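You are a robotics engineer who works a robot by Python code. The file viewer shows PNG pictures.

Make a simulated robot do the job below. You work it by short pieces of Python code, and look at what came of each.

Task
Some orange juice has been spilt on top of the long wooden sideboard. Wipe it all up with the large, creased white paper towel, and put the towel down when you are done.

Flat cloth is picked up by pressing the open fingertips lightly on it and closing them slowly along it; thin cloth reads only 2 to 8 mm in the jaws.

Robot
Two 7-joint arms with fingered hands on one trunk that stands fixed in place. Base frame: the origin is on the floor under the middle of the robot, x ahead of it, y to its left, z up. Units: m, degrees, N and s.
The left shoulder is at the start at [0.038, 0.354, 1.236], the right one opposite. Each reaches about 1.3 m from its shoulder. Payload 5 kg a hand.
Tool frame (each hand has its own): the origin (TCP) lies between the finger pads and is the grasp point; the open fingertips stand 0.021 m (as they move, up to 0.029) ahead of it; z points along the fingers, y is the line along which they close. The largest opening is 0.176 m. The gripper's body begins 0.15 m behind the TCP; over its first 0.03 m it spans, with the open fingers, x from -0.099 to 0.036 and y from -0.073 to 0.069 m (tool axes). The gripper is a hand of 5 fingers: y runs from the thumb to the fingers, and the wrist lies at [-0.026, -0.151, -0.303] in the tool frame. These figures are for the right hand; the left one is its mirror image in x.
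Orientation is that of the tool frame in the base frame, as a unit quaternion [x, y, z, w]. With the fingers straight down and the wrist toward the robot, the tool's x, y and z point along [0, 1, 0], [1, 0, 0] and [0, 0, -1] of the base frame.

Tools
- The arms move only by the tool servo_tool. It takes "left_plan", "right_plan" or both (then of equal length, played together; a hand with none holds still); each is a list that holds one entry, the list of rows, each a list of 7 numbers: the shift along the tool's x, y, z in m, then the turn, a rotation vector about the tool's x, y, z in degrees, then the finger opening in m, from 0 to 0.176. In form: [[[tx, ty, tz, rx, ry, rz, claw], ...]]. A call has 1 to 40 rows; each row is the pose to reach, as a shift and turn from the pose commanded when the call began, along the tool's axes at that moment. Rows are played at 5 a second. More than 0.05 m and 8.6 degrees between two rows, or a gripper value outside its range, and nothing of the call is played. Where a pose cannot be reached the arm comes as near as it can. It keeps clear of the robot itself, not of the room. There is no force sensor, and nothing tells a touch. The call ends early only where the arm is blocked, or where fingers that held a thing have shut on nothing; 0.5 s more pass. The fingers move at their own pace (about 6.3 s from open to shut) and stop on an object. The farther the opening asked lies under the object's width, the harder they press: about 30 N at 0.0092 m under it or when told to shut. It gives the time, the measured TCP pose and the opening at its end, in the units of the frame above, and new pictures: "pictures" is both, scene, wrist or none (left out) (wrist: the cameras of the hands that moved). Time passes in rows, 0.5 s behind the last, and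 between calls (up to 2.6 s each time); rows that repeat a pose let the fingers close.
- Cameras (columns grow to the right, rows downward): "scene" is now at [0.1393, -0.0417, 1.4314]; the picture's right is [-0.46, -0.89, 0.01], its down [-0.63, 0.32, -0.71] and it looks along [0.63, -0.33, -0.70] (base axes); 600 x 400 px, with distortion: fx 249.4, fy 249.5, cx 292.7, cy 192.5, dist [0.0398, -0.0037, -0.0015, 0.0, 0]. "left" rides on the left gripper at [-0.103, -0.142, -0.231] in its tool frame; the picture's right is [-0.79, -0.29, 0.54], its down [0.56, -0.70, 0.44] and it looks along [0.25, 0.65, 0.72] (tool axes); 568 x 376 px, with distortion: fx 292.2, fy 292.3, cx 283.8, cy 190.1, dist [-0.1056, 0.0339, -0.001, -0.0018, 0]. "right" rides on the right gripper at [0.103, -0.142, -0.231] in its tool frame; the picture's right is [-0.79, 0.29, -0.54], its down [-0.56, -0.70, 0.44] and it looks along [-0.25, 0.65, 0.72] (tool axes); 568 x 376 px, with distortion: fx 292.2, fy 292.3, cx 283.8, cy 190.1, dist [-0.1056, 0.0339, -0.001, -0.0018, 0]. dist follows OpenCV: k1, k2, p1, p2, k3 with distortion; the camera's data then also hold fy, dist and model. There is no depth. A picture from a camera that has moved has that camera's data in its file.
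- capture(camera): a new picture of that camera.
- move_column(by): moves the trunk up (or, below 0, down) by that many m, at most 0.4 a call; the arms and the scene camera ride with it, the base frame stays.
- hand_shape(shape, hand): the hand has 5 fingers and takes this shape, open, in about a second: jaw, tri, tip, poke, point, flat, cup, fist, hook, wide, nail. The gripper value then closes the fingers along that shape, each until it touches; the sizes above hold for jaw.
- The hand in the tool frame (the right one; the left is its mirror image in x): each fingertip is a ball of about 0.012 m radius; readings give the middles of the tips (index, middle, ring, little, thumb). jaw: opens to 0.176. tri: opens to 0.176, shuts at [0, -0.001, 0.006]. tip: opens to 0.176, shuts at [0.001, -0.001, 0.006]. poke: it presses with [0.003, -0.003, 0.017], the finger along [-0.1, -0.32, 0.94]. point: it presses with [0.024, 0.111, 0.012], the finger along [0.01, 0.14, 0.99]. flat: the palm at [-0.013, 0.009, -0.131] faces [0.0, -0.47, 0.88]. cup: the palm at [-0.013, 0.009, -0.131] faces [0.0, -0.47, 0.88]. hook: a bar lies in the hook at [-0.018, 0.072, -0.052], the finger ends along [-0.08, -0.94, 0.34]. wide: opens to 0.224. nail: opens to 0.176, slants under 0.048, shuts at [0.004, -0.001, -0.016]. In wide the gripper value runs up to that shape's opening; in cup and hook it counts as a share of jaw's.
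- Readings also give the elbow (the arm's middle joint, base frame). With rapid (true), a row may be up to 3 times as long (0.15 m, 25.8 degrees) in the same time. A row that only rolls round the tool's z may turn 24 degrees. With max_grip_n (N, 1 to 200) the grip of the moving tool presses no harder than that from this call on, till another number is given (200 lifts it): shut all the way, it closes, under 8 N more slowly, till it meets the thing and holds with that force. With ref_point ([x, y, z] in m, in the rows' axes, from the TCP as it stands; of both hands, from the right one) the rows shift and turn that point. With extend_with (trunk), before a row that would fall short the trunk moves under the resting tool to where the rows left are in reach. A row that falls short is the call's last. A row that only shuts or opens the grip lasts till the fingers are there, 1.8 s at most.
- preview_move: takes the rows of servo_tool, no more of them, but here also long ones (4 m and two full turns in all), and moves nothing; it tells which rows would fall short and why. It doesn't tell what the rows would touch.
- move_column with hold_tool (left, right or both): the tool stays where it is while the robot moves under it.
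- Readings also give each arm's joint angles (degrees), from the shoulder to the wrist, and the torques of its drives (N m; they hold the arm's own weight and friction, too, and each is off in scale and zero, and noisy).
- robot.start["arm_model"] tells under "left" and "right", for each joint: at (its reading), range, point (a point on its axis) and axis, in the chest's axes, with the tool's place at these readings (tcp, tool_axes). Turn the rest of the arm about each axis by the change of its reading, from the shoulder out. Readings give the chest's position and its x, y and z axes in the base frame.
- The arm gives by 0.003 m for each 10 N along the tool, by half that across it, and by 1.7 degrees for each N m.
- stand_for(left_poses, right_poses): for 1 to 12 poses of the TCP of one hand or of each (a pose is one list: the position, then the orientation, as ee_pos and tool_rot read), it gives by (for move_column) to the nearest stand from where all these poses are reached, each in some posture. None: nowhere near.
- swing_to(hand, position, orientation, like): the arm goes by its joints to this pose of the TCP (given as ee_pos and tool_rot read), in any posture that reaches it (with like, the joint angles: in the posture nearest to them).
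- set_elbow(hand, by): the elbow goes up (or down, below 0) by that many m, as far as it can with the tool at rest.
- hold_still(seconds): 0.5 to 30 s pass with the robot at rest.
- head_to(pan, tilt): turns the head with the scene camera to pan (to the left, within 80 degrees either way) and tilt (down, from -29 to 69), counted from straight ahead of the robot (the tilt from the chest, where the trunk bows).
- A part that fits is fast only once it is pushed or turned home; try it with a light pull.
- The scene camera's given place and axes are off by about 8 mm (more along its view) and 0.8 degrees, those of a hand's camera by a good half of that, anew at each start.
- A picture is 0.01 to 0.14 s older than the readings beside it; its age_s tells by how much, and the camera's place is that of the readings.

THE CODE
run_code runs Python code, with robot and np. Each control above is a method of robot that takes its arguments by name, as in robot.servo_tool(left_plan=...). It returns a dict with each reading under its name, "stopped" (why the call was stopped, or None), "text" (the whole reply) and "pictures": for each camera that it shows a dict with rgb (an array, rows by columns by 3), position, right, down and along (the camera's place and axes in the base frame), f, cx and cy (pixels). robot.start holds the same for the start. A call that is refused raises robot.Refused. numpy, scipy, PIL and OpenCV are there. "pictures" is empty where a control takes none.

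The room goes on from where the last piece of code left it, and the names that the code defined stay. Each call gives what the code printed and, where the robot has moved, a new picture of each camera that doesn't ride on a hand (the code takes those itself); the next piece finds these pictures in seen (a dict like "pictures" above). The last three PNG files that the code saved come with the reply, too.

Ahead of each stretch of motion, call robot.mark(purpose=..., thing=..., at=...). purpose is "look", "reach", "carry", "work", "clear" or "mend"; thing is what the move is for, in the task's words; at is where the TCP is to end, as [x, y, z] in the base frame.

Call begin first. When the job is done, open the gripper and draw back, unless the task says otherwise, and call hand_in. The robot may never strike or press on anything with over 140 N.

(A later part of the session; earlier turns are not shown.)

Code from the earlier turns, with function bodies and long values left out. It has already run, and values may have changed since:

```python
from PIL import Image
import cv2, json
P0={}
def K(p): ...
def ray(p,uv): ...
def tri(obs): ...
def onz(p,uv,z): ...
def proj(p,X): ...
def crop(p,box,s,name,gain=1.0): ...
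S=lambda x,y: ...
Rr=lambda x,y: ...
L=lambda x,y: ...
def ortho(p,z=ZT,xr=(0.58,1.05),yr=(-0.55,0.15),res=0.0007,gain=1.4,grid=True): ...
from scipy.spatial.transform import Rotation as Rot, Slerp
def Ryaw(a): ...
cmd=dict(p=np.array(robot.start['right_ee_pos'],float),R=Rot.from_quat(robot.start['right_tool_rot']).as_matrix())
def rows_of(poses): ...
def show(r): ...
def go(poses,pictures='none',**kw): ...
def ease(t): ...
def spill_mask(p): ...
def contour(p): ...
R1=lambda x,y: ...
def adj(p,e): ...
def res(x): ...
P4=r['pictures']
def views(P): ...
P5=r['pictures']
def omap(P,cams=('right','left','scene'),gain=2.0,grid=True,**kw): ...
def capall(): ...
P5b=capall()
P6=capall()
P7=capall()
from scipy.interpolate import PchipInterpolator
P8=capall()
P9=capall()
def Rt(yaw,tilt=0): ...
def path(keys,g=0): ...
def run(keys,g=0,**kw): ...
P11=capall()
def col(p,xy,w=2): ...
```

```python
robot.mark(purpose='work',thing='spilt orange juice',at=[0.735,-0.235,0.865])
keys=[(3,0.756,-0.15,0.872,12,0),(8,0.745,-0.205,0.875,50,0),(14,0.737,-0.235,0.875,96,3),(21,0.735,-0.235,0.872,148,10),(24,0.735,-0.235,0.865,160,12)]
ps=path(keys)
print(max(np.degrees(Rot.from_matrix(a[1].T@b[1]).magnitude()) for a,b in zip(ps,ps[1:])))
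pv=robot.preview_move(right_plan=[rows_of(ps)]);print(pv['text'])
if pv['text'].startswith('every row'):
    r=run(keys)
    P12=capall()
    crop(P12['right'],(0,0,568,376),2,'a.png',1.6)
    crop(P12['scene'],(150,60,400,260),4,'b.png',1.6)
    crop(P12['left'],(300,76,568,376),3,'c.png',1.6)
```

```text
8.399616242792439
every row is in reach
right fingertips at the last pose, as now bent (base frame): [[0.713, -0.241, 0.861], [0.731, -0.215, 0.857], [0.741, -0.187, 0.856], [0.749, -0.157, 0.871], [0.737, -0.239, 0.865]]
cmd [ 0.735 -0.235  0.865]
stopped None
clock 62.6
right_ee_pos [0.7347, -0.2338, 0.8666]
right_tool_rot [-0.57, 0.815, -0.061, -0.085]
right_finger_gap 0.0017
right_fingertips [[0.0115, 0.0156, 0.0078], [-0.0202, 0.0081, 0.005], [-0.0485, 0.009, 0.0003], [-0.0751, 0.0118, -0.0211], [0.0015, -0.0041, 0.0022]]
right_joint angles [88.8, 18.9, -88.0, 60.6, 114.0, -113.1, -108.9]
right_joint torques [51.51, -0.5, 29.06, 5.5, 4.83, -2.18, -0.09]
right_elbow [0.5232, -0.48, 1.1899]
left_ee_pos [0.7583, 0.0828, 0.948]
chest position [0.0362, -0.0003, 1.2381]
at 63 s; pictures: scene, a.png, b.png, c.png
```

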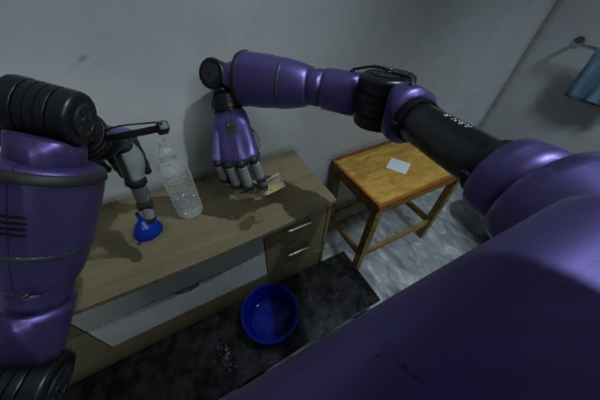

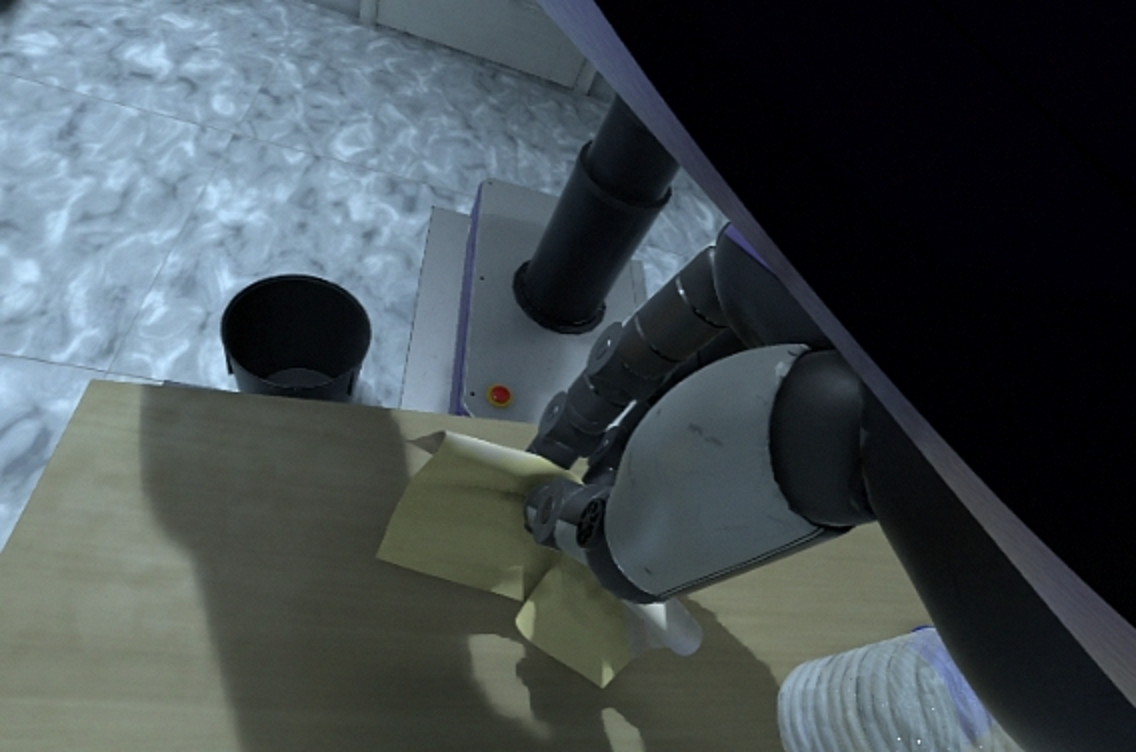

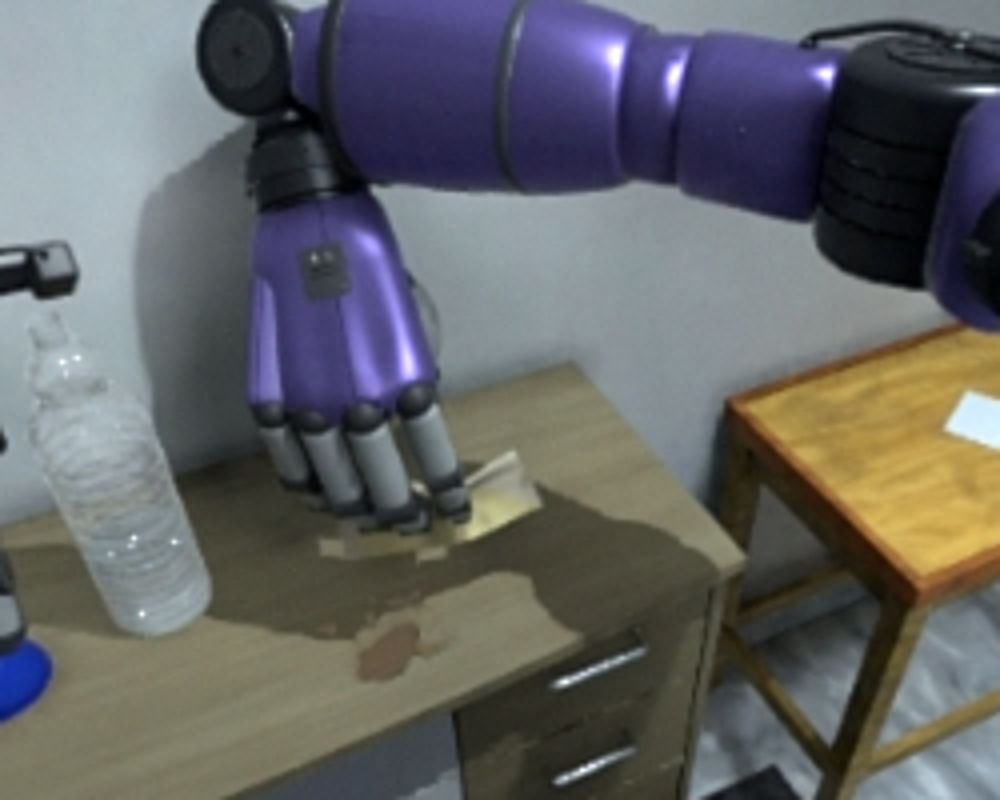

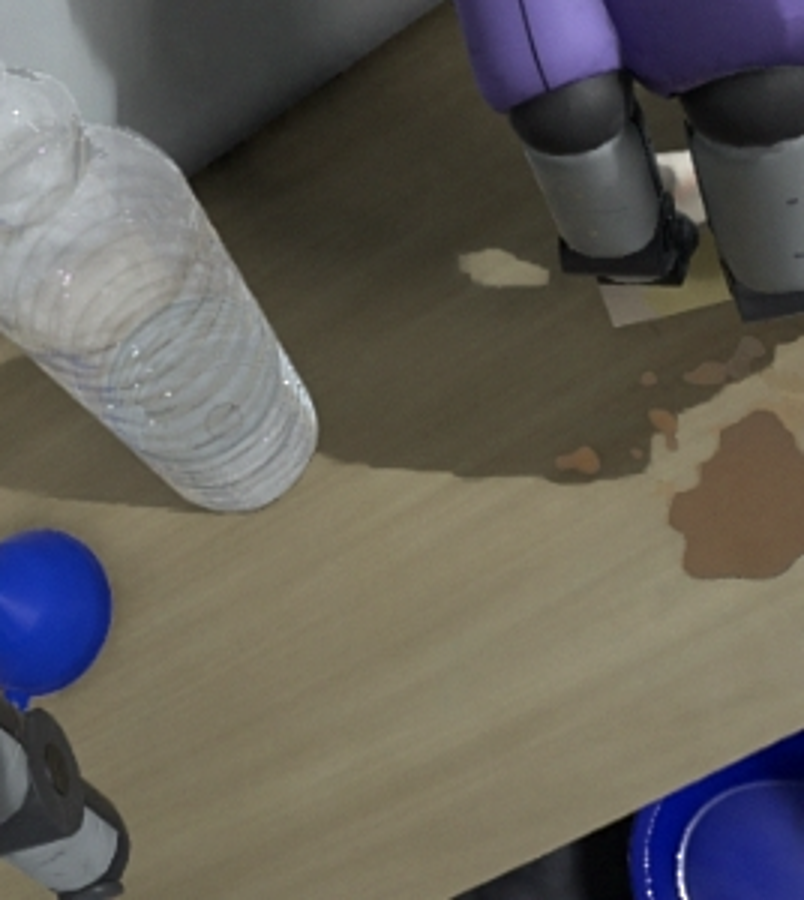

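```python
robot.mark(purpose='work',thing='spilt orange juice',at=[0.688,-0.225,0.771])
r=run([(3,0.732,-0.234,0.845,160,12),(8,0.700,-0.228,0.808,160,12),(12,0.689,-0.225,0.783,160,12),(16,0.688,-0.225,0.772,160,12)])
def look(gain=1.6):
    P=capall()
    crop(P['right'],(150,150,470,376),3,'a.png',gain)
    Image.fromarray(ortho(P['scene'],z=0.750,xr=(0.58,0.85),yr=(-0.36,0.0),res=0.0004,gain=gain)).save('b.png')
    Image.fromarray(ortho(P['left'],z=0.750,xr=(0.58,0.85),yr=(-0.30,0.0),res=0.00033,gain=gain)).save('c.png')
    return P
P13=look()
```

```text
cmd [ 0.688 -0.225  0.772]
stopped None
clock 66.8
right_ee_pos [0.6864, -0.2244, 0.7739]
right_tool_rot [-0.57, 0.815, -0.06, -0.083]
right_finger_gap 0.0021
right_fingertips [[0.0109, 0.0167, 0.0086], [-0.0192, 0.0093, 0.0049], [-0.0478, 0.008, -0.0003], [-0.0751, 0.0118, -0.0211], [0.0015, -0.0041, 0.0022]]
right_joint angles [87.2, 21.4, -97.4, 68.7, 117.3, -101.7, -108.1]
right_joint torques [48.95, -0.79, 29.53, 4.63, 4.9, -1.65, -0.31]
right_elbow [0.513, -0.5046, 1.173]
left_ee_pos [0.7584, 0.0828, 0.9478]
chest position [0.0363, -0.0002, 1.2375]
at 67 s; pictures: scene, a.png, b.png, c.png
```

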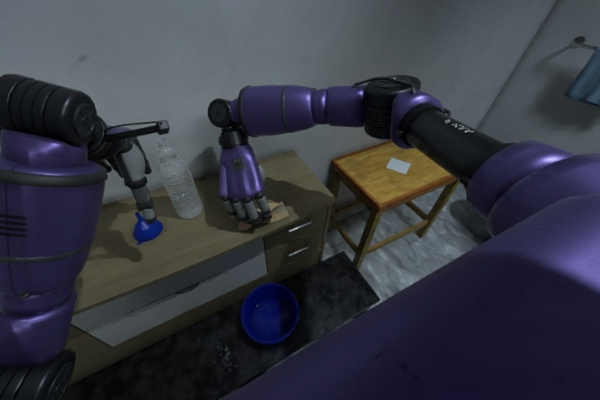

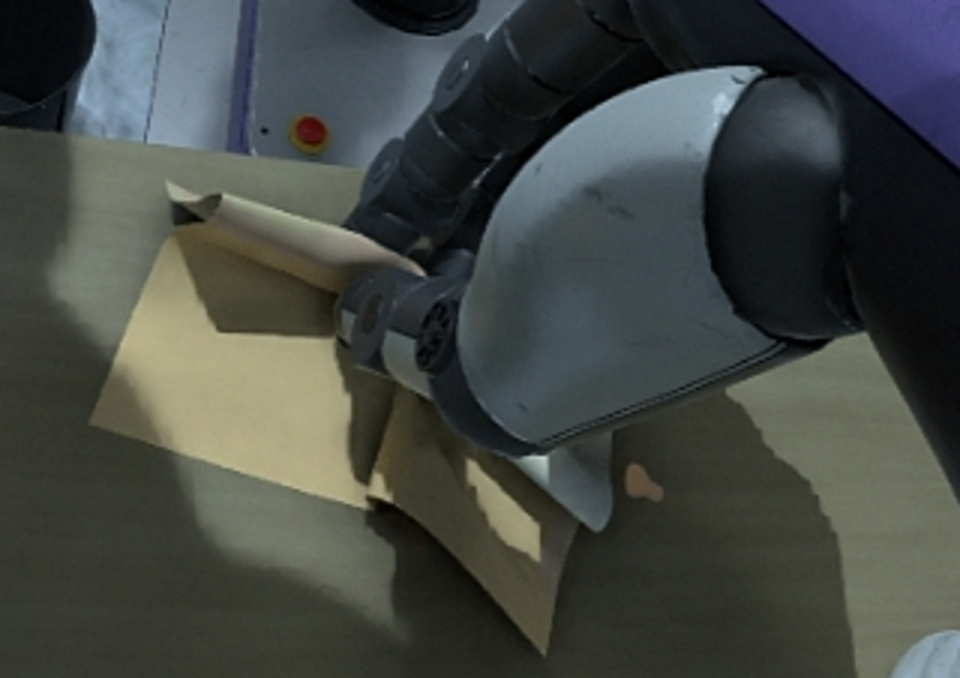

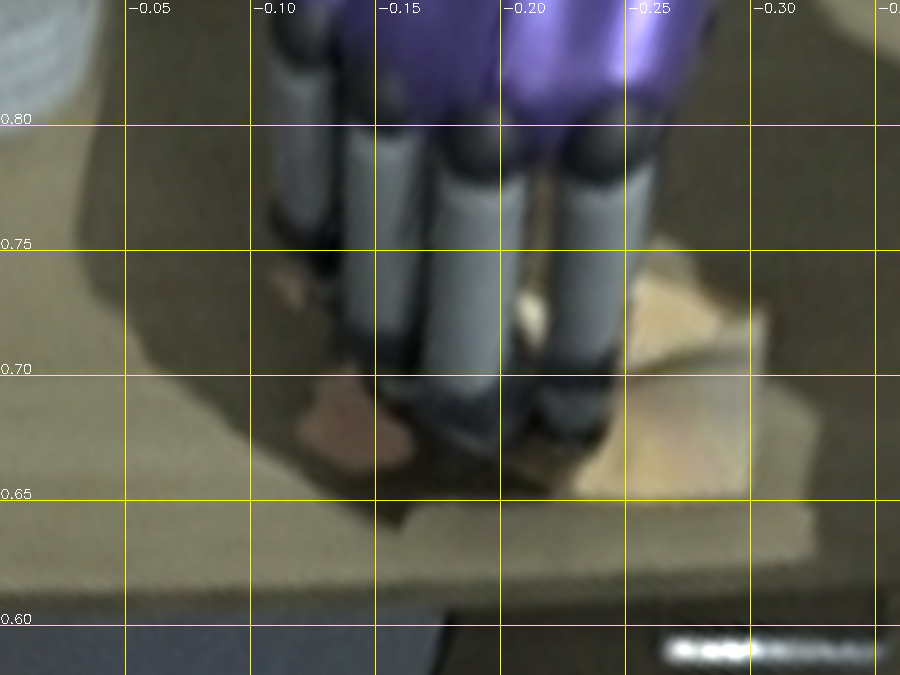

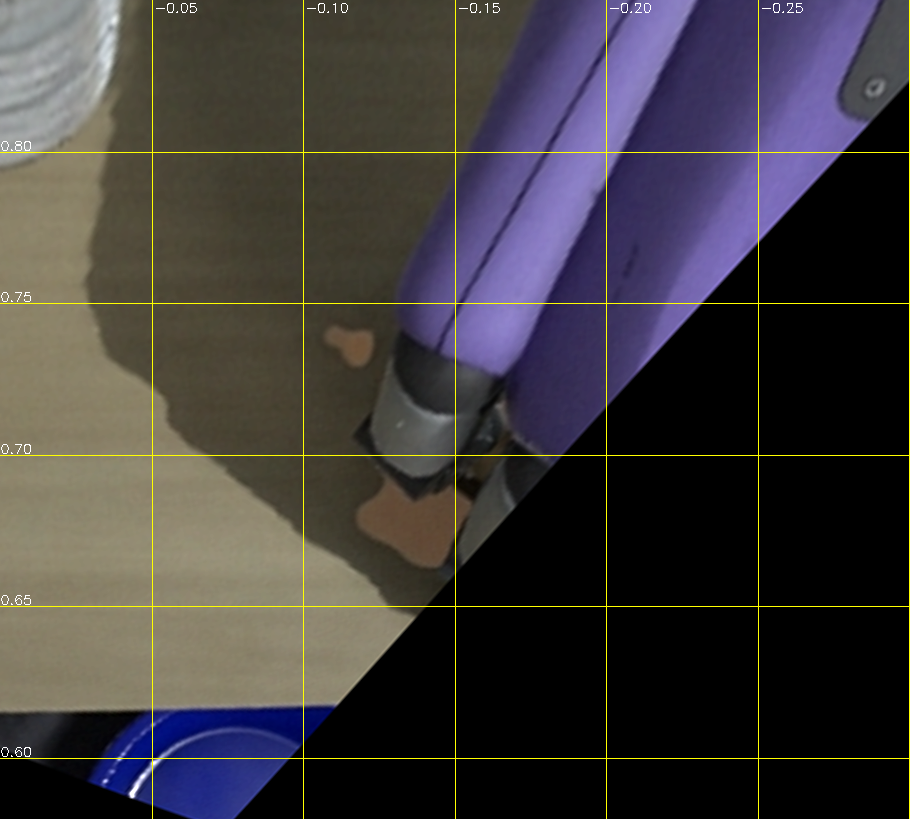

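```python
robot.mark(purpose='work',thing='spilt orange juice',at=[0.662,-0.245,0.7715])
r=run([(14,0.672,-0.160,0.7715,160,12),(30,0.662,-0.245,0.7715,160,12)])
P14=look()
```

```text
cmd [ 0.662  -0.245   0.7715]
stopped None
clock 73.0
right_ee_pos [0.6606, -0.2435, 0.7744]
right_tool_rot [-0.571, 0.815, -0.06, -0.082]
right_finger_gap 0.0003
right_fingertips [[0.0109, 0.0167, 0.0086], [-0.0185, 0.01, 0.0046], [-0.048, 0.007, 0.0006], [-0.0746, 0.0103, -0.0213], [0.0015, -0.0041, 0.0022]]
right_joint angles [87.1, 25.6, -97.3, 75.3, 117.0, -100.2, -106.0]
right_joint torques [46.8, 0.38, 29.82, 4.59, 4.99, -2.24, -0.07]
right_elbow [0.4976, -0.5349, 1.173]
left_ee_pos [0.7584, 0.0828, 0.9478]
chest position [0.0364, 0.0004, 1.2354]
at 73 s; pictures: scene, a.png, b.png, c.png
```

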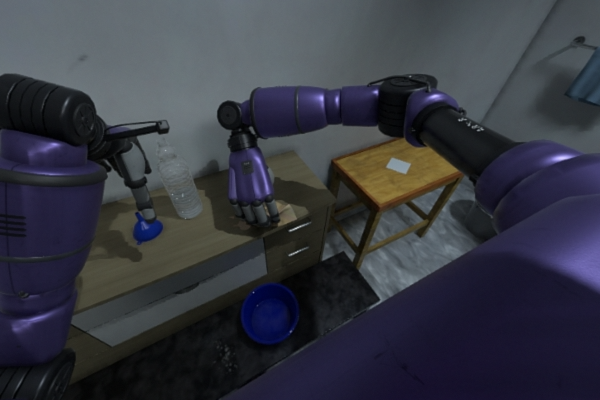

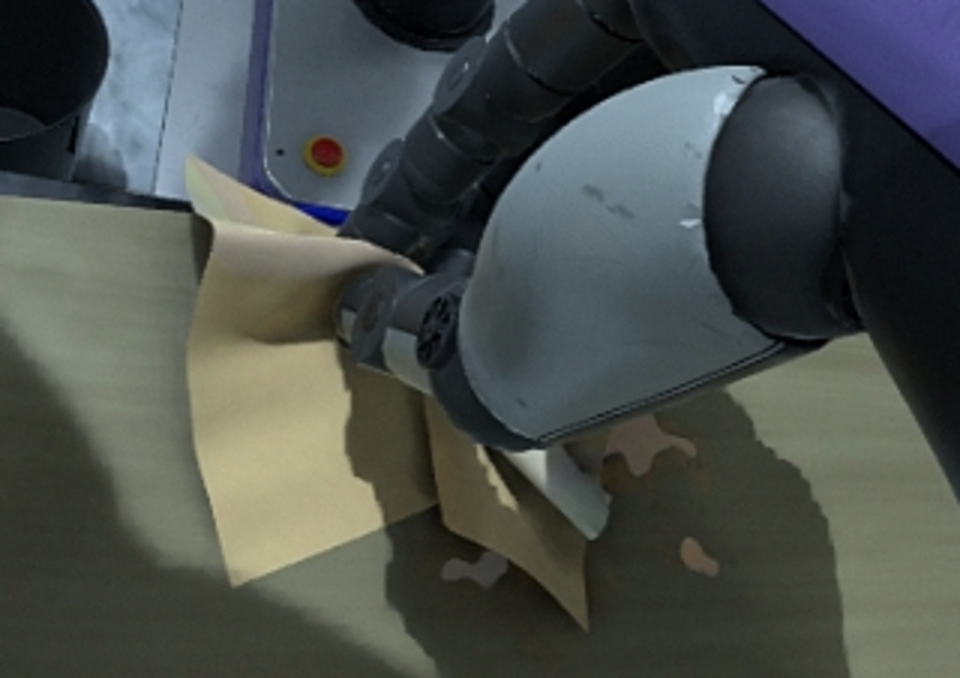

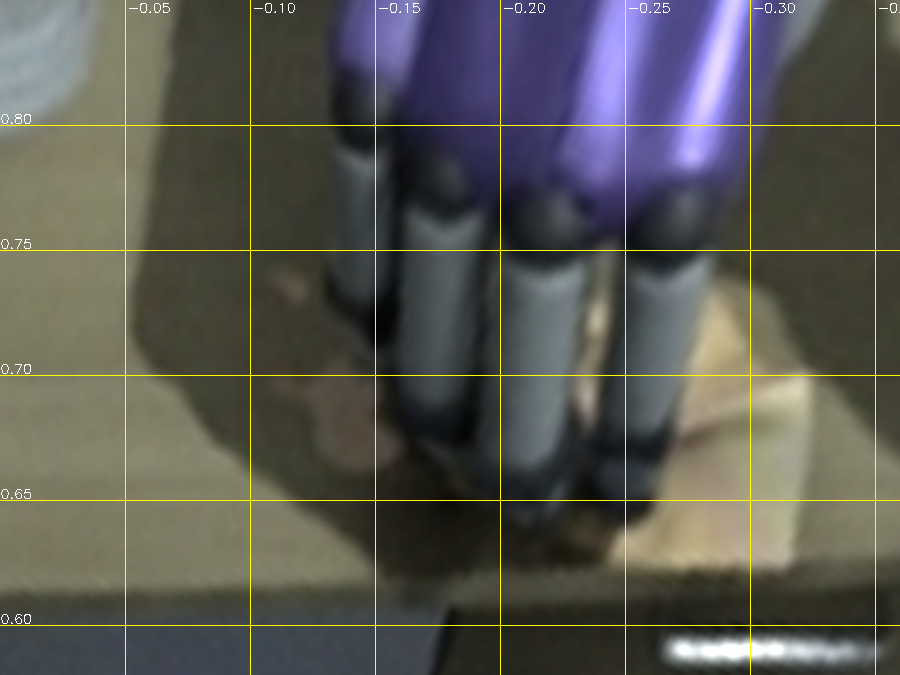

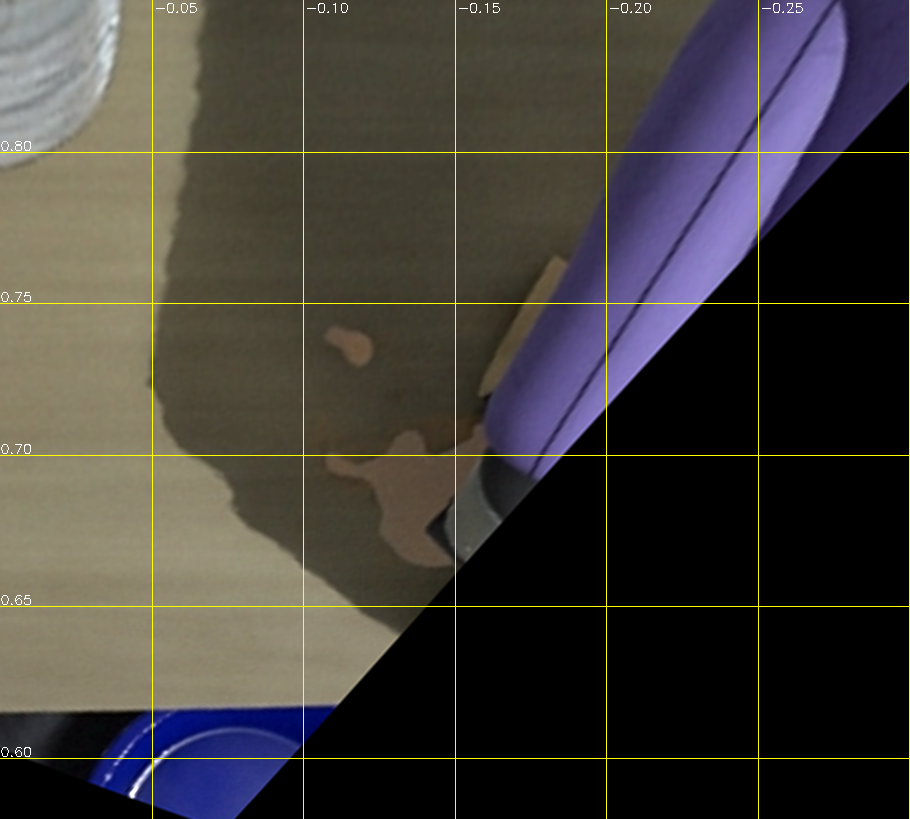

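```python
HM=[(x,y,z,r) for x in (0.022,-0.02,-0.06,-0.085) for (y,z,r) in [(0.012,0,0.013),(0.06,-0.04,0.016),(0.065,-0.105,0.018),(0,-0.17,0.02),(-0.06,-0.21,0.016)]]
HM+=[(-0.026,-0.11,-0.265,0.05),(-0.026,-0.151,-0.303,0.075),(0.008,-0.06,-0.13,0.035),(0.103,-0.142,-0.231,0.025)]
HM=np.array(HM)
def clear(ps):
    mb=mw=9
    for p,R,g in ps:
        W=np.array(p)+HM[:,:3]@R.T;d=np.hypot(W[:,0]-0.835,W[:,1]-0.005)
        c=np.minimum(np.hypot(np.maximum(d-0.045,0),np.maximum(W[:,2]-0.99,0)),np.hypot(np.maximum(d-0.03,0),np.maximum(W[:,2]-1.06,0)))-HM[:,3]
        mb=min(mb,c.min());mw=min(mw,(1.003-W[:,0]-HM[:,3]).min())
    return round(mb,3),round(mw,3)
keys=[(5,0.662,-0.225,0.7715,156,9),(22,0.664,-0.105,0.7715,148,6),(40,0.660,-0.25,0.7715,155,7)]
c=clear(path(keys));print(c)
if min(c)>0.025:
    robot.mark(purpose='work',thing='spilt orange juice',at=[0.660,-0.25,0.7715])
    r=run(keys);P15=look()
```

```text
(np.float64(0.021), np.float64(0.094))
at 73 s; pictures: none, as the robot has not moved
```

```python
for yaw,tilt,y in [(148,6,-0.118),(160,6,-0.118),(160,4,-0.11),(170,4,-0.11),(170,6,-0.118),(135,6,-0.118),(160,0,-0.10)]:
    print(yaw,tilt,y,clear([([0.662,y,0.7715],Rt(yaw,tilt),0)]))
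keys=[(5,0.662,-0.225,0.7715,160,9),(22,0.662,-0.112,0.7715,160,4),(40,0.660,-0.25,0.7715,160,7)]
c=clear(path(keys));print(c)
if min(c)>0.025:
    robot.mark(purpose='work',thing='spilt orange juice',at=[0.660,-0.25,0.7715])
    r=run(keys);P15=look()
```

```text
148 6 -0.118 (np.float64(0.031), np.float64(0.107))
160 6 -0.118 (np.float64(0.017), np.float64(0.104))
160 4 -0.11 (np.float64(0.019), np.float64(0.108))
170 4 -0.11 (np.float64(-0.008), np.float64(0.109))
170 6 -0.118 (np.float64(-0.011), np.float64(0.107))
135 6 -0.118 (np.float64(0.045), np.float64(0.119))
160 0 -0.1 (np.float64(0.03), np.float64(0.115))
(np.float64(0.021), np.float64(0.094))
at 73 s; pictures: none, as the robot has not moved
```

```python
keys=[(5,0.660,-0.225,0.7715,157,9),(22,0.662,-0.113,0.7715,142,6),(40,0.664,-0.25,0.7715,148,7)]
c=clear(path(keys));print(c)
if min(c)>0.025:
    robot.mark(purpose='work',thing='spilt orange juice',at=[0.664,-0.25,0.7715])
    r=run(keys);P15=look()
```

```text
(np.float64(0.032), np.float64(0.094))
cmd [ 0.664  -0.25    0.7715]
stopped None
clock 81.3
right_ee_pos [0.6633, -0.2497, 0.7716]
right_tool_rot [-0.483, 0.873, -0.03, -0.051]
right_finger_gap 0.0001
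right_fingertips [[0.0117, 0.0156, 0.0079], [-0.0199, 0.0093, 0.0049], [-0.048, 0.007, 0.0006], [-0.0748, 0.0105, -0.0206], [0.0006, -0.005, 0.0027]]
right_joint angles [86.0, 32.0, -95.0, 79.0, 119.4, -92.3, -100.5]
right_joint torques [48.1, 0.28, 32.35, 5.86, 6.22, -1.33, 0.04]
right_elbow [0.4779, -0.5875, 1.17]
left_ee_pos [0.7584, 0.0828, 0.9478]
chest position [0.0364, 0.0003, 1.2359]
at 83 s; pictures: scene, a.png, b.png, c.png
```

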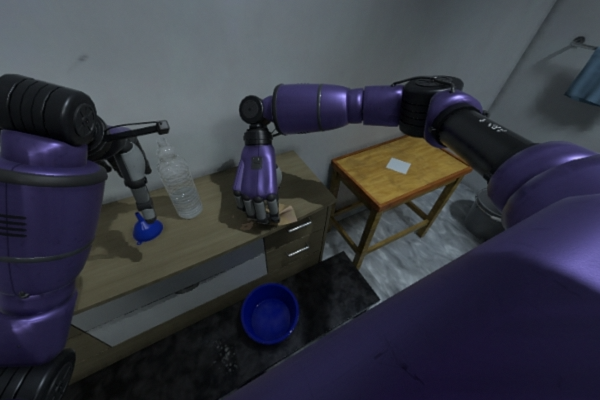

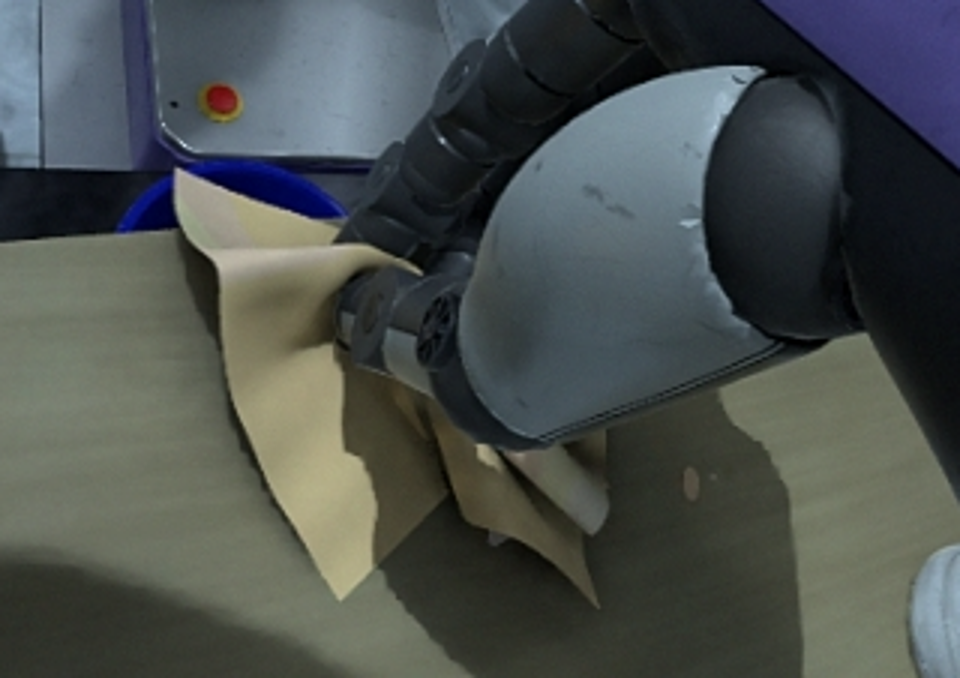

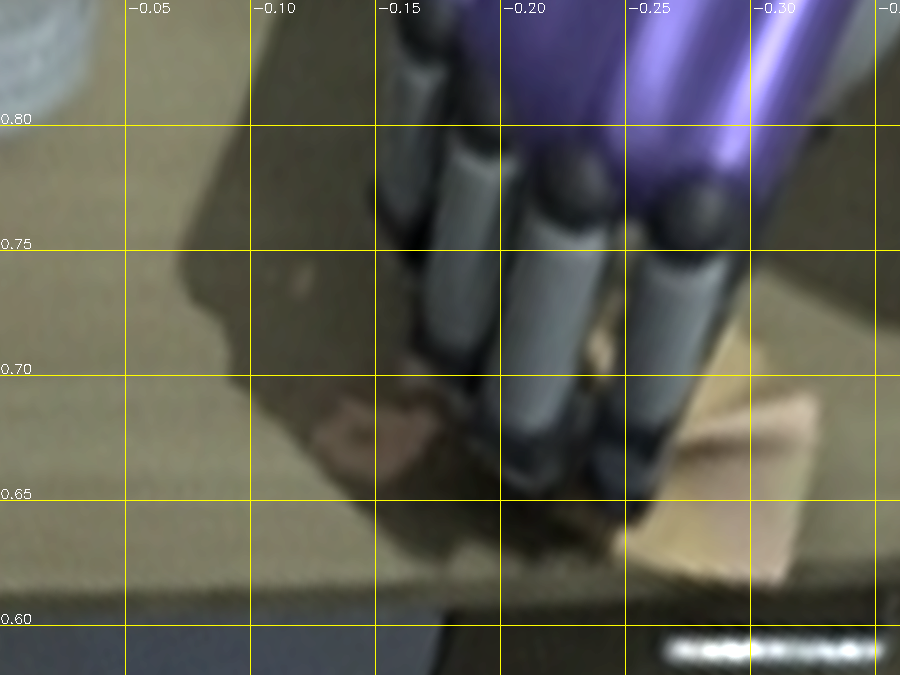

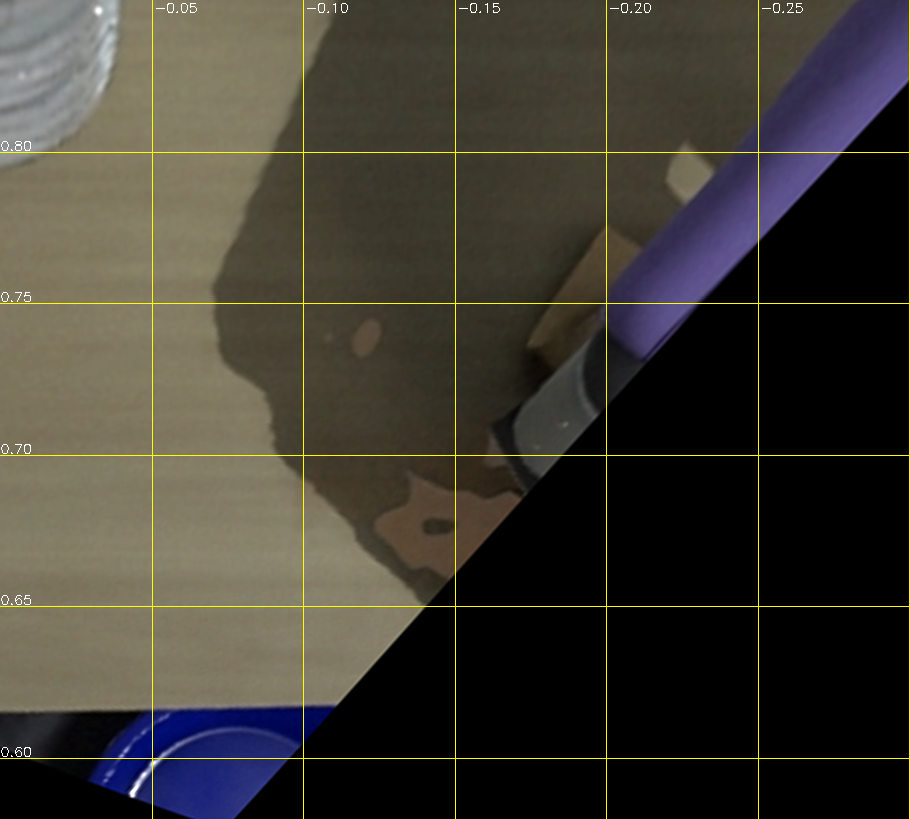

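```python
def px(p,u,v,w=2):
    u,v=int(u),int(v);return p['rgb'][v-w:v+w+1,u-w:u+w+1].reshape(-1,3).mean(0)
for n,P,a,b in [('4 white',P4,(100+640/3,100+670/3),(100+800/3,100+740/3)),('5 white',P5,(100+705/3,100+700/3),(100+800/3,100+760/3)),('5 orange',P5,(100+480/3,100+605/3),(100+800/3,100+760/3)),
 ('7 yellow',P7,(150+590/4,176+600/4),(150+850/4,176+700/4)),('8 orange',P8,(150+560/4,176+570/4),(150+880/4,176+700/4)),('9 yellow',P9,(130+620/4,140+650/4),(130+950/4,140+800/4)),
 ('13 beige',P13,(150+230/3,150+400/3),(150+330/3,150+550/3)),('14 beige',P14,(150+270/3,150+510/3),(150+320/3,150+610/3)),('15 beige',P15,(150+335/3,150+510/3),(150+230/3,150+520/3))]:
    A=px(P['right'],*a);B=px(P['right'],*b);print(n,A.round(),B.round(),(A/B).round(2))
crop(P15['right'],(190,190,400,370),5,'a.png',2.2)
```

```text
4 white [117. 139. 155.] [72. 75. 64.] [1.61 1.85 2.44]
5 white [121. 145. 162.] [74. 77. 66.] [1.63 1.88 2.43]
5 orange [119. 100.  78.] [74. 77. 66.] [1.62 1.29 1.17]
7 yellow [100. 106.  83.] [66. 69. 60.] [1.5  1.53 1.39]
8 orange [123. 102.  80.] [73. 76. 64.] [1.69 1.34 1.25]
9 yellow [109. 117.  91.] [76. 81. 69.] [1.43 1.45 1.31]
13 beige [108. 106.  82.] [68. 71. 62.] [1.59 1.48 1.34]
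14 beige [111. 108.  84.] [65. 68. 59.] [1.7  1.59 1.43]
15 beige [107. 104.  81.] [68. 71. 59.] [1.57 1.47 1.38]
at 83 s; pictures: a.png
```

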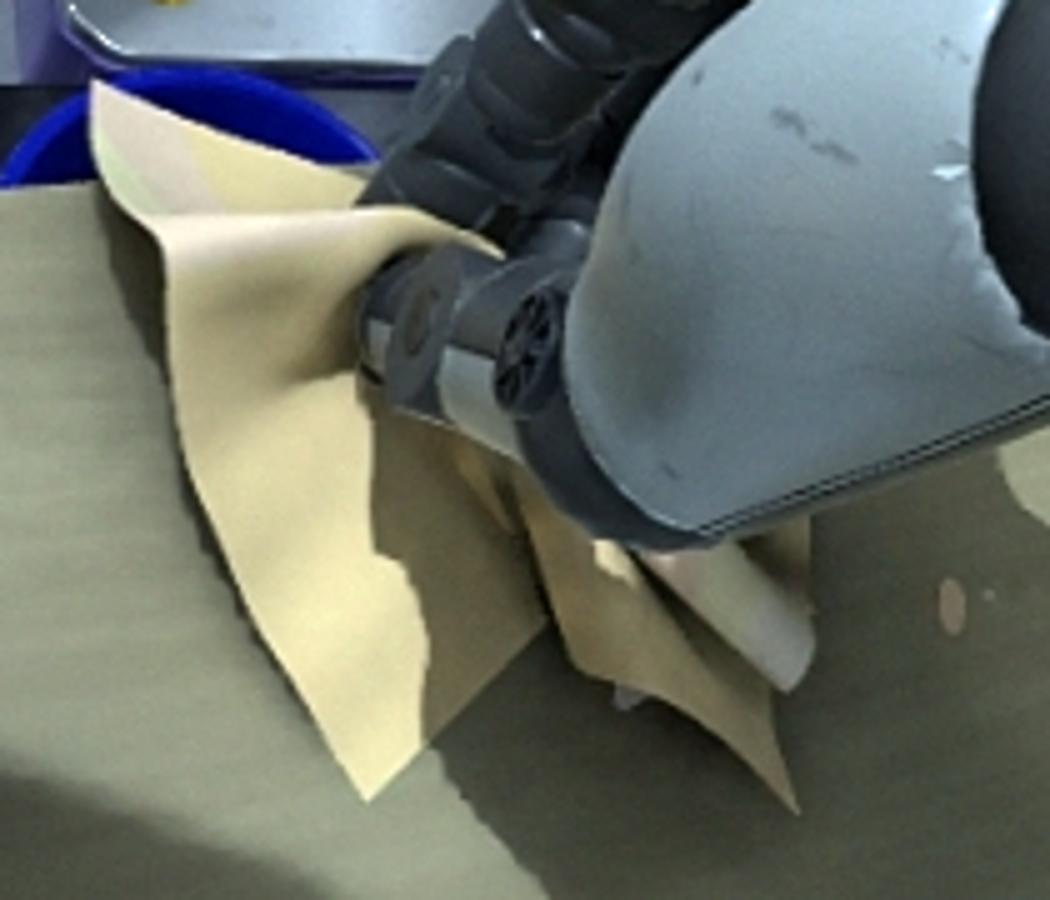

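```python
robot.mark(purpose='work',thing='spilt orange juice',at=[0.70,-0.255,0.7685])
def lerp(a,b,t): return a+(b-a)*t
ZP=0.7685
c=np.array([0.678,-0.168]);ps=[]
# way in
ps=path([(4,0.664,-0.238,ZP,149,7),(12,0.666,-0.168,ZP,152,7),(13,0.667,-0.160,ZP,152,7)])[:12]
for i in range(1,29):
    a=2*np.pi*i/14
    ps.append(([c[0]-0.012*np.cos(a),c[1]+0.02*np.sin(a),ZP],Rt(152,7),0))
print(clear(ps))
r=go(ps);cmd['yt']=(152,7)
ps=[]
for i in range(1,22):
    a=2*np.pi*i/14
    ps.append(([c[0]-0.012*np.cos(a),c[1]+0.02*np.sin(a),ZP],Rt(152,7),0))
for i in range(1,13):
    t=i/12;ps.append(([lerp(0.69,0.70,t),lerp(-0.168,-0.255,np.sin(t*np.pi/2)),ZP],Rt(152,7),0))
if not r['stopped']: r=go(ps)
P16=look(2.0)
```

```text
(np.float64(0.037), np.float64(0.075))
cmd [ 0.666  -0.168   0.7685]
stopped None
clock 91.5
right_ee_pos [0.6652, -0.1683, 0.7712]
right_tool_rot [-0.514, 0.856, -0.033, -0.053]
right_finger_gap 0.0001
right_fingertips [[0.0117, 0.0156, 0.0079], [-0.0199, 0.0093, 0.0049], [-0.0479, 0.0052, 0.0001], [-0.0748, 0.0105, -0.0206], [0.0006, -0.005, 0.0027]]
right_joint angles [86.0, 23.3, -95.3, 74.7, 119.3, -92.8, -99.8]
right_joint torques [45.61, -1.14, 30.55, 6.3, 6.12, -0.49, -0.42]
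right_elbow [0.5044, -0.5159, 1.1656]
left_ee_pos [0.7587, 0.0837, 0.9474]
chest position [0.0357, 0.001, 1.2369]
cmd [ 0.7    -0.255   0.7685]
stopped None
clock 98.4
right_ee_pos [0.6984, -0.2532, 0.7714]
right_tool_rot [-0.514, 0.856, -0.03, -0.053]
right_finger_gap 0.0001
right_fingertips [[0.0117, 0.0156, 0.0079], [-0.0199, 0.0093, 0.0049], [-0.0479, 0.0052, 0.0001], [-0.0748, 0.0105, -0.0206], [0.0006, -0.005, 0.0027]]
right_joint angles [86.5, 27.7, -95.5, 70.5, 119.1, -96.9, -107.5]
right_joint torques [48.61, 0.23, 30.29, 4.89, 5.08, -1.48, -0.16]
right_elbow [0.4941, -0.5564, 1.1685]
left_ee_pos [0.7589, 0.0834, 0.9473]
chest position [0.0369, 0.0012, 1.2355]
at 99 s; pictures: scene, a.png, b.png, c.png
```

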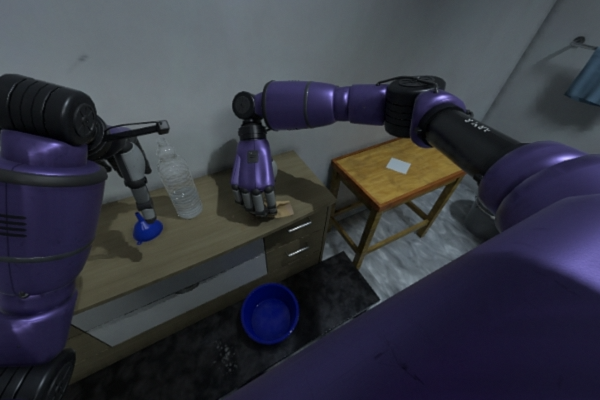

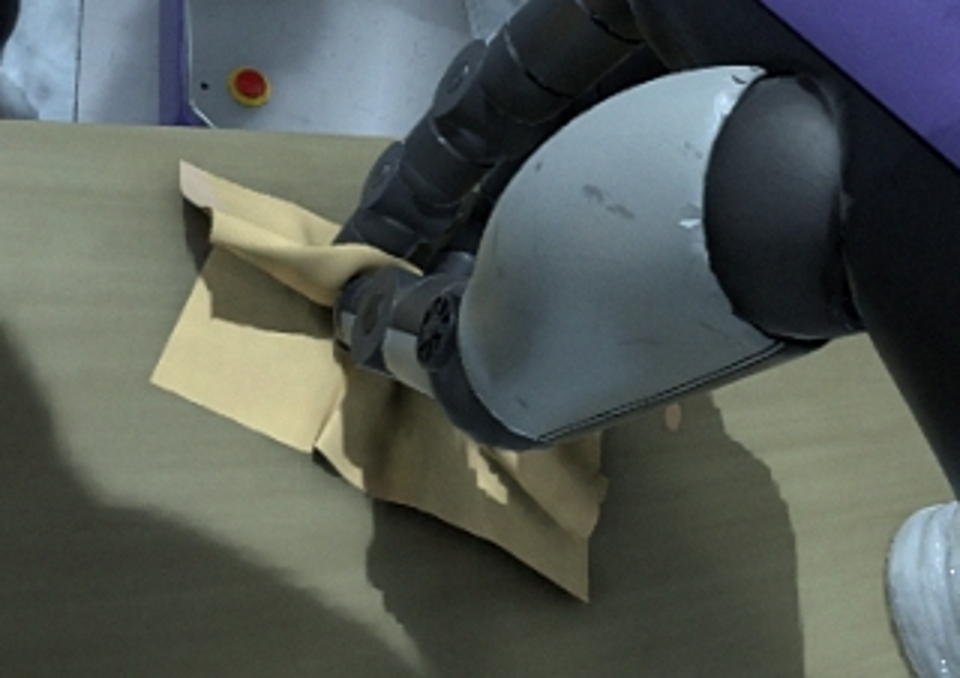

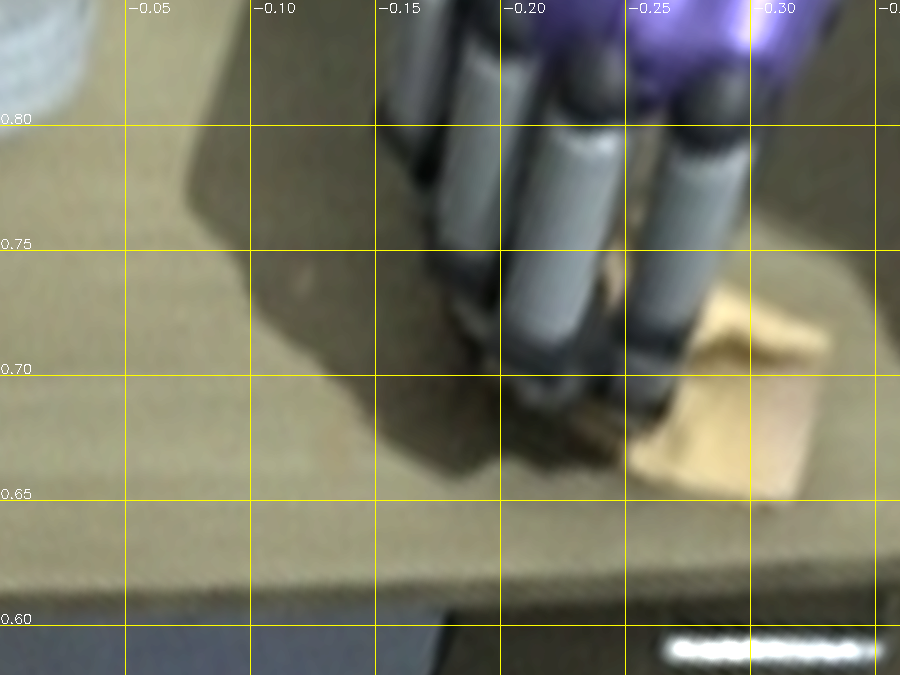

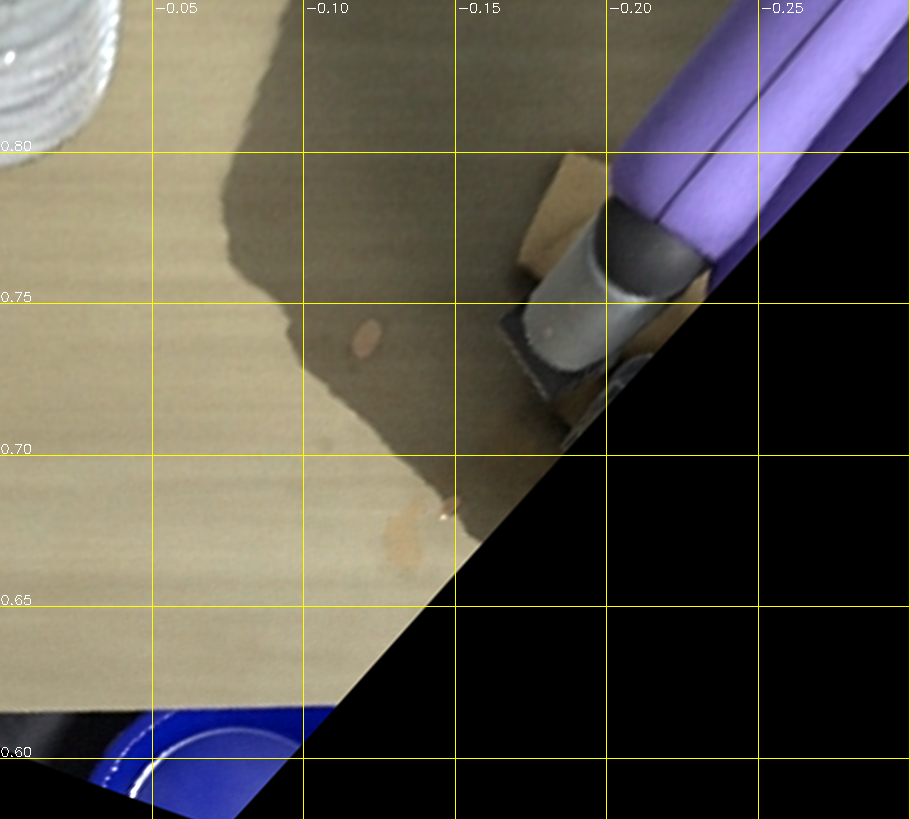

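```python
print('drop right',onz(P14['right'],(150+477/3,150+570/3),0.75))
for yaw in [120,130,140,152]:
    print(yaw,[clear([([x,y,ZP],Rt(yaw,7),0)])[0] for x,y in [(0.72,-0.145),(0.735,-0.16),(0.71,-0.14),(0.67,-0.13)]])
def loops(keys,per=12,rx=0.011,ry=0.014,z=ZP,ramp=5,endramp=True):
    # keys: (row, cx, cy, yaw, tilt)
    k=np.array([[0,*cmd['p'][:2],*cmd['yt']]]+[list(a) for a in keys],float);f=PchipInterpolator(k[:,0],k[:,1:]);N=int(k[-1,0]);o=[]
    for i in range(1,N+1):
        v=f(i);a=2*np.pi*i/per;s=min(1,i/ramp,(N-i)/ramp if endramp else 1)
        o.append(([v[0]-s*rx*np.cos(a),v[1]+s*ry*np.sin(a),z],Rt(v[2],v[3]),0))
    return o
lk=[(10,0.720,-0.235,145,7),(26,0.722,-0.222,140,7),(46,0.716,-0.163,135,7),(66,0.712,-0.157,135,7),(84,0.668,-0.150,142,7),(102,0.668,-0.160,145,7),(120,0.690,-0.205,145,7)]
ps=loops(lk);print(clear(ps))
```

```text
drop right [ 0.7357 -0.2079  0.75  ]
120 [np.float64(0.015), np.float64(0.014), np.float64(0.021), np.float64(0.046)]
130 [np.float64(0.024), np.float64(0.023), np.float64(0.024), np.float64(0.043)]
140 [np.float64(0.019), np.float64(0.026), np.float64(0.021), np.float64(0.041)]
152 [np.float64(0.021), np.float64(0.023), np.float64(0.018), np.float64(0.029)]
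(np.float64(0.022), np.float64(0.038))
at 99 s; pictures: none, as the robot has not moved
```

```python
W=cmd['p']+HM[:,:3]@cmd['R'].T
for c,n,s in [('left','a',2),('scene','b',3)]:
    p=P16[c];im=cv2.resize(np.clip(p['rgb']*1.5,0,255).astype(np.uint8),None,fx=s,fy=s,interpolation=cv2.INTER_CUBIC)
    for w,rad in zip(W,HM[:,3]):
        uv=(proj(p,w)[0]+.5)*s;d=(w-p['position'])@p['along']
        if d>0.03 and abs(uv).max()<5000: cv2.circle(im,(int(uv[0]),int(uv[1])),int(rad/d*p['f']*s),(255,255,0),1)
    for z,rad in [(0.75,0.045),(0.87,0.045),(0.99,0.045),(1.06,0.03)]:
        a=np.linspace(0,2*np.pi,30);uv=(proj(p,np.stack([0.835+rad*np.cos(a),0.005+rad*np.sin(a),0*a+z],1))+.5)*s
        cv2.polylines(im,[uv.astype(np.int32)],True,(255,0,0),1)
    Image.fromarray(im if c=='left' else im[200:800,300:1100]).save(n+'.png')
```

```text
at 99 s; pictures: a.png, b.png
```

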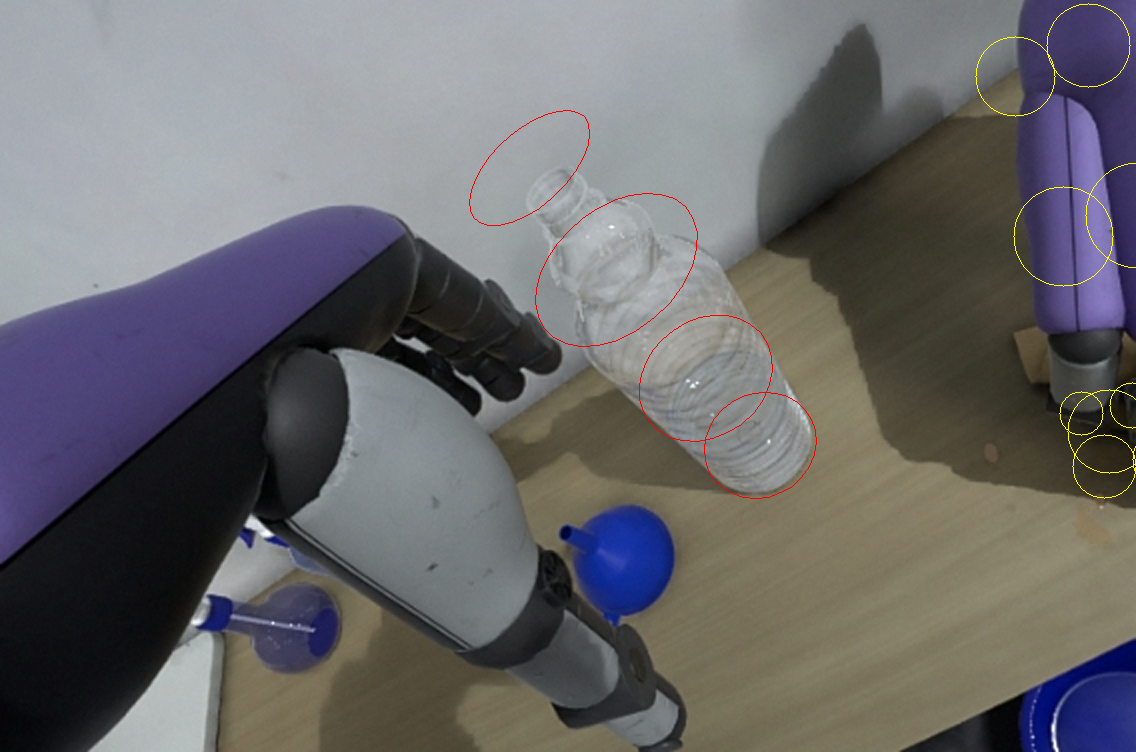

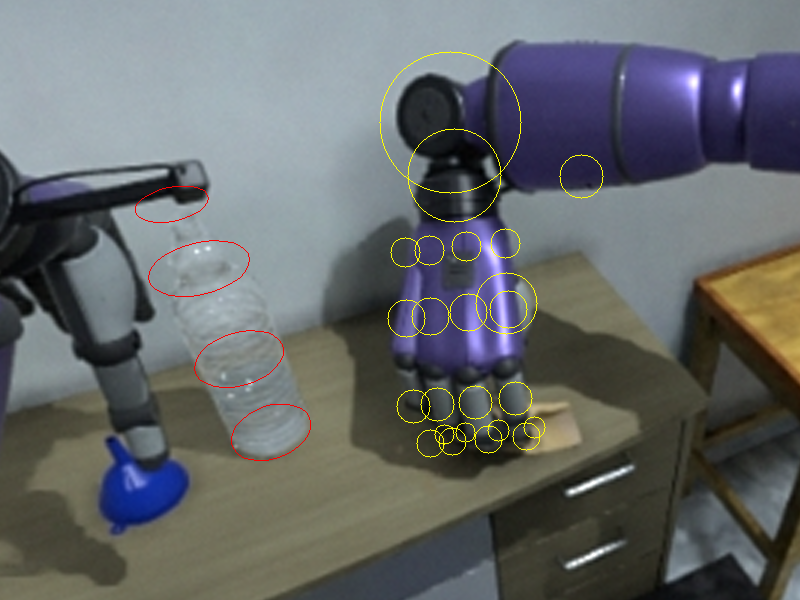

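```python
HM=np.vstack([HM,[(-0.088,0.02,-0.10,0.015),(-0.088,-0.01,-0.14,0.015),(-0.085,0.03,-0.05,0.015)]])
lk=[(10,0.720,-0.235,147,7),(26,0.722,-0.222,143,7),(46,0.716,-0.167,138,7),(66,0.713,-0.162,138,7),(84,0.668,-0.150,142,7),(102,0.668,-0.160,145,7),(120,0.690,-0.205,145,7)]
ps=loops(lk);c=clear(ps);print(c)
def show(r):
    print({k:r.get(k) for k in ['stopped','clock','right_ee_pos','right_finger_gap','right_joint torques']})
if min(c)>0.02:
    robot.mark(purpose='work',thing='spilt orange juice',at=[0.69,-0.205,0.7685])
    for i in range(0,120,40):
        r=go(ps[i:i+40])
        if r['stopped']: break
    cmd['yt']=(145,7)
    P17=look(2.0)
```

```text
(np.float64(0.025), np.float64(0.036))
cmd [ 0.7234 -0.1666  0.7685]
{'stopped': None, 'clock': 106.8, 'right_ee_pos': [0.7208, -0.1667, 0.7712], 'right_finger_gap': 0.0001, 'right_joint torques': [48.85, -0.06, 29.18, 4.0, 3.36, -0.02, -0.65]}
cmd [ 0.679  -0.1634  0.7685]
{'stopped': None, 'clock': 115.2, 'right_ee_pos': [0.6791, -0.1617, 0.7727], 'right_finger_gap': 0.0001, 'right_joint torques': [46.53, -0.27, 30.74, 5.8, 5.27, -1.27, 0.06]}
cmd [ 0.69   -0.205   0.7685]
{'stopped': None, 'clock': 123.7, 'right_ee_pos': [0.6872, -0.2034, 0.771], 'right_finger_gap': 0.0001, 'right_joint torques': [47.82, 0.38, 30.16, 4.37, 3.93, -0.53, -0.21]}
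at 124 s; pictures: scene, a.png, b.png, c.png
```

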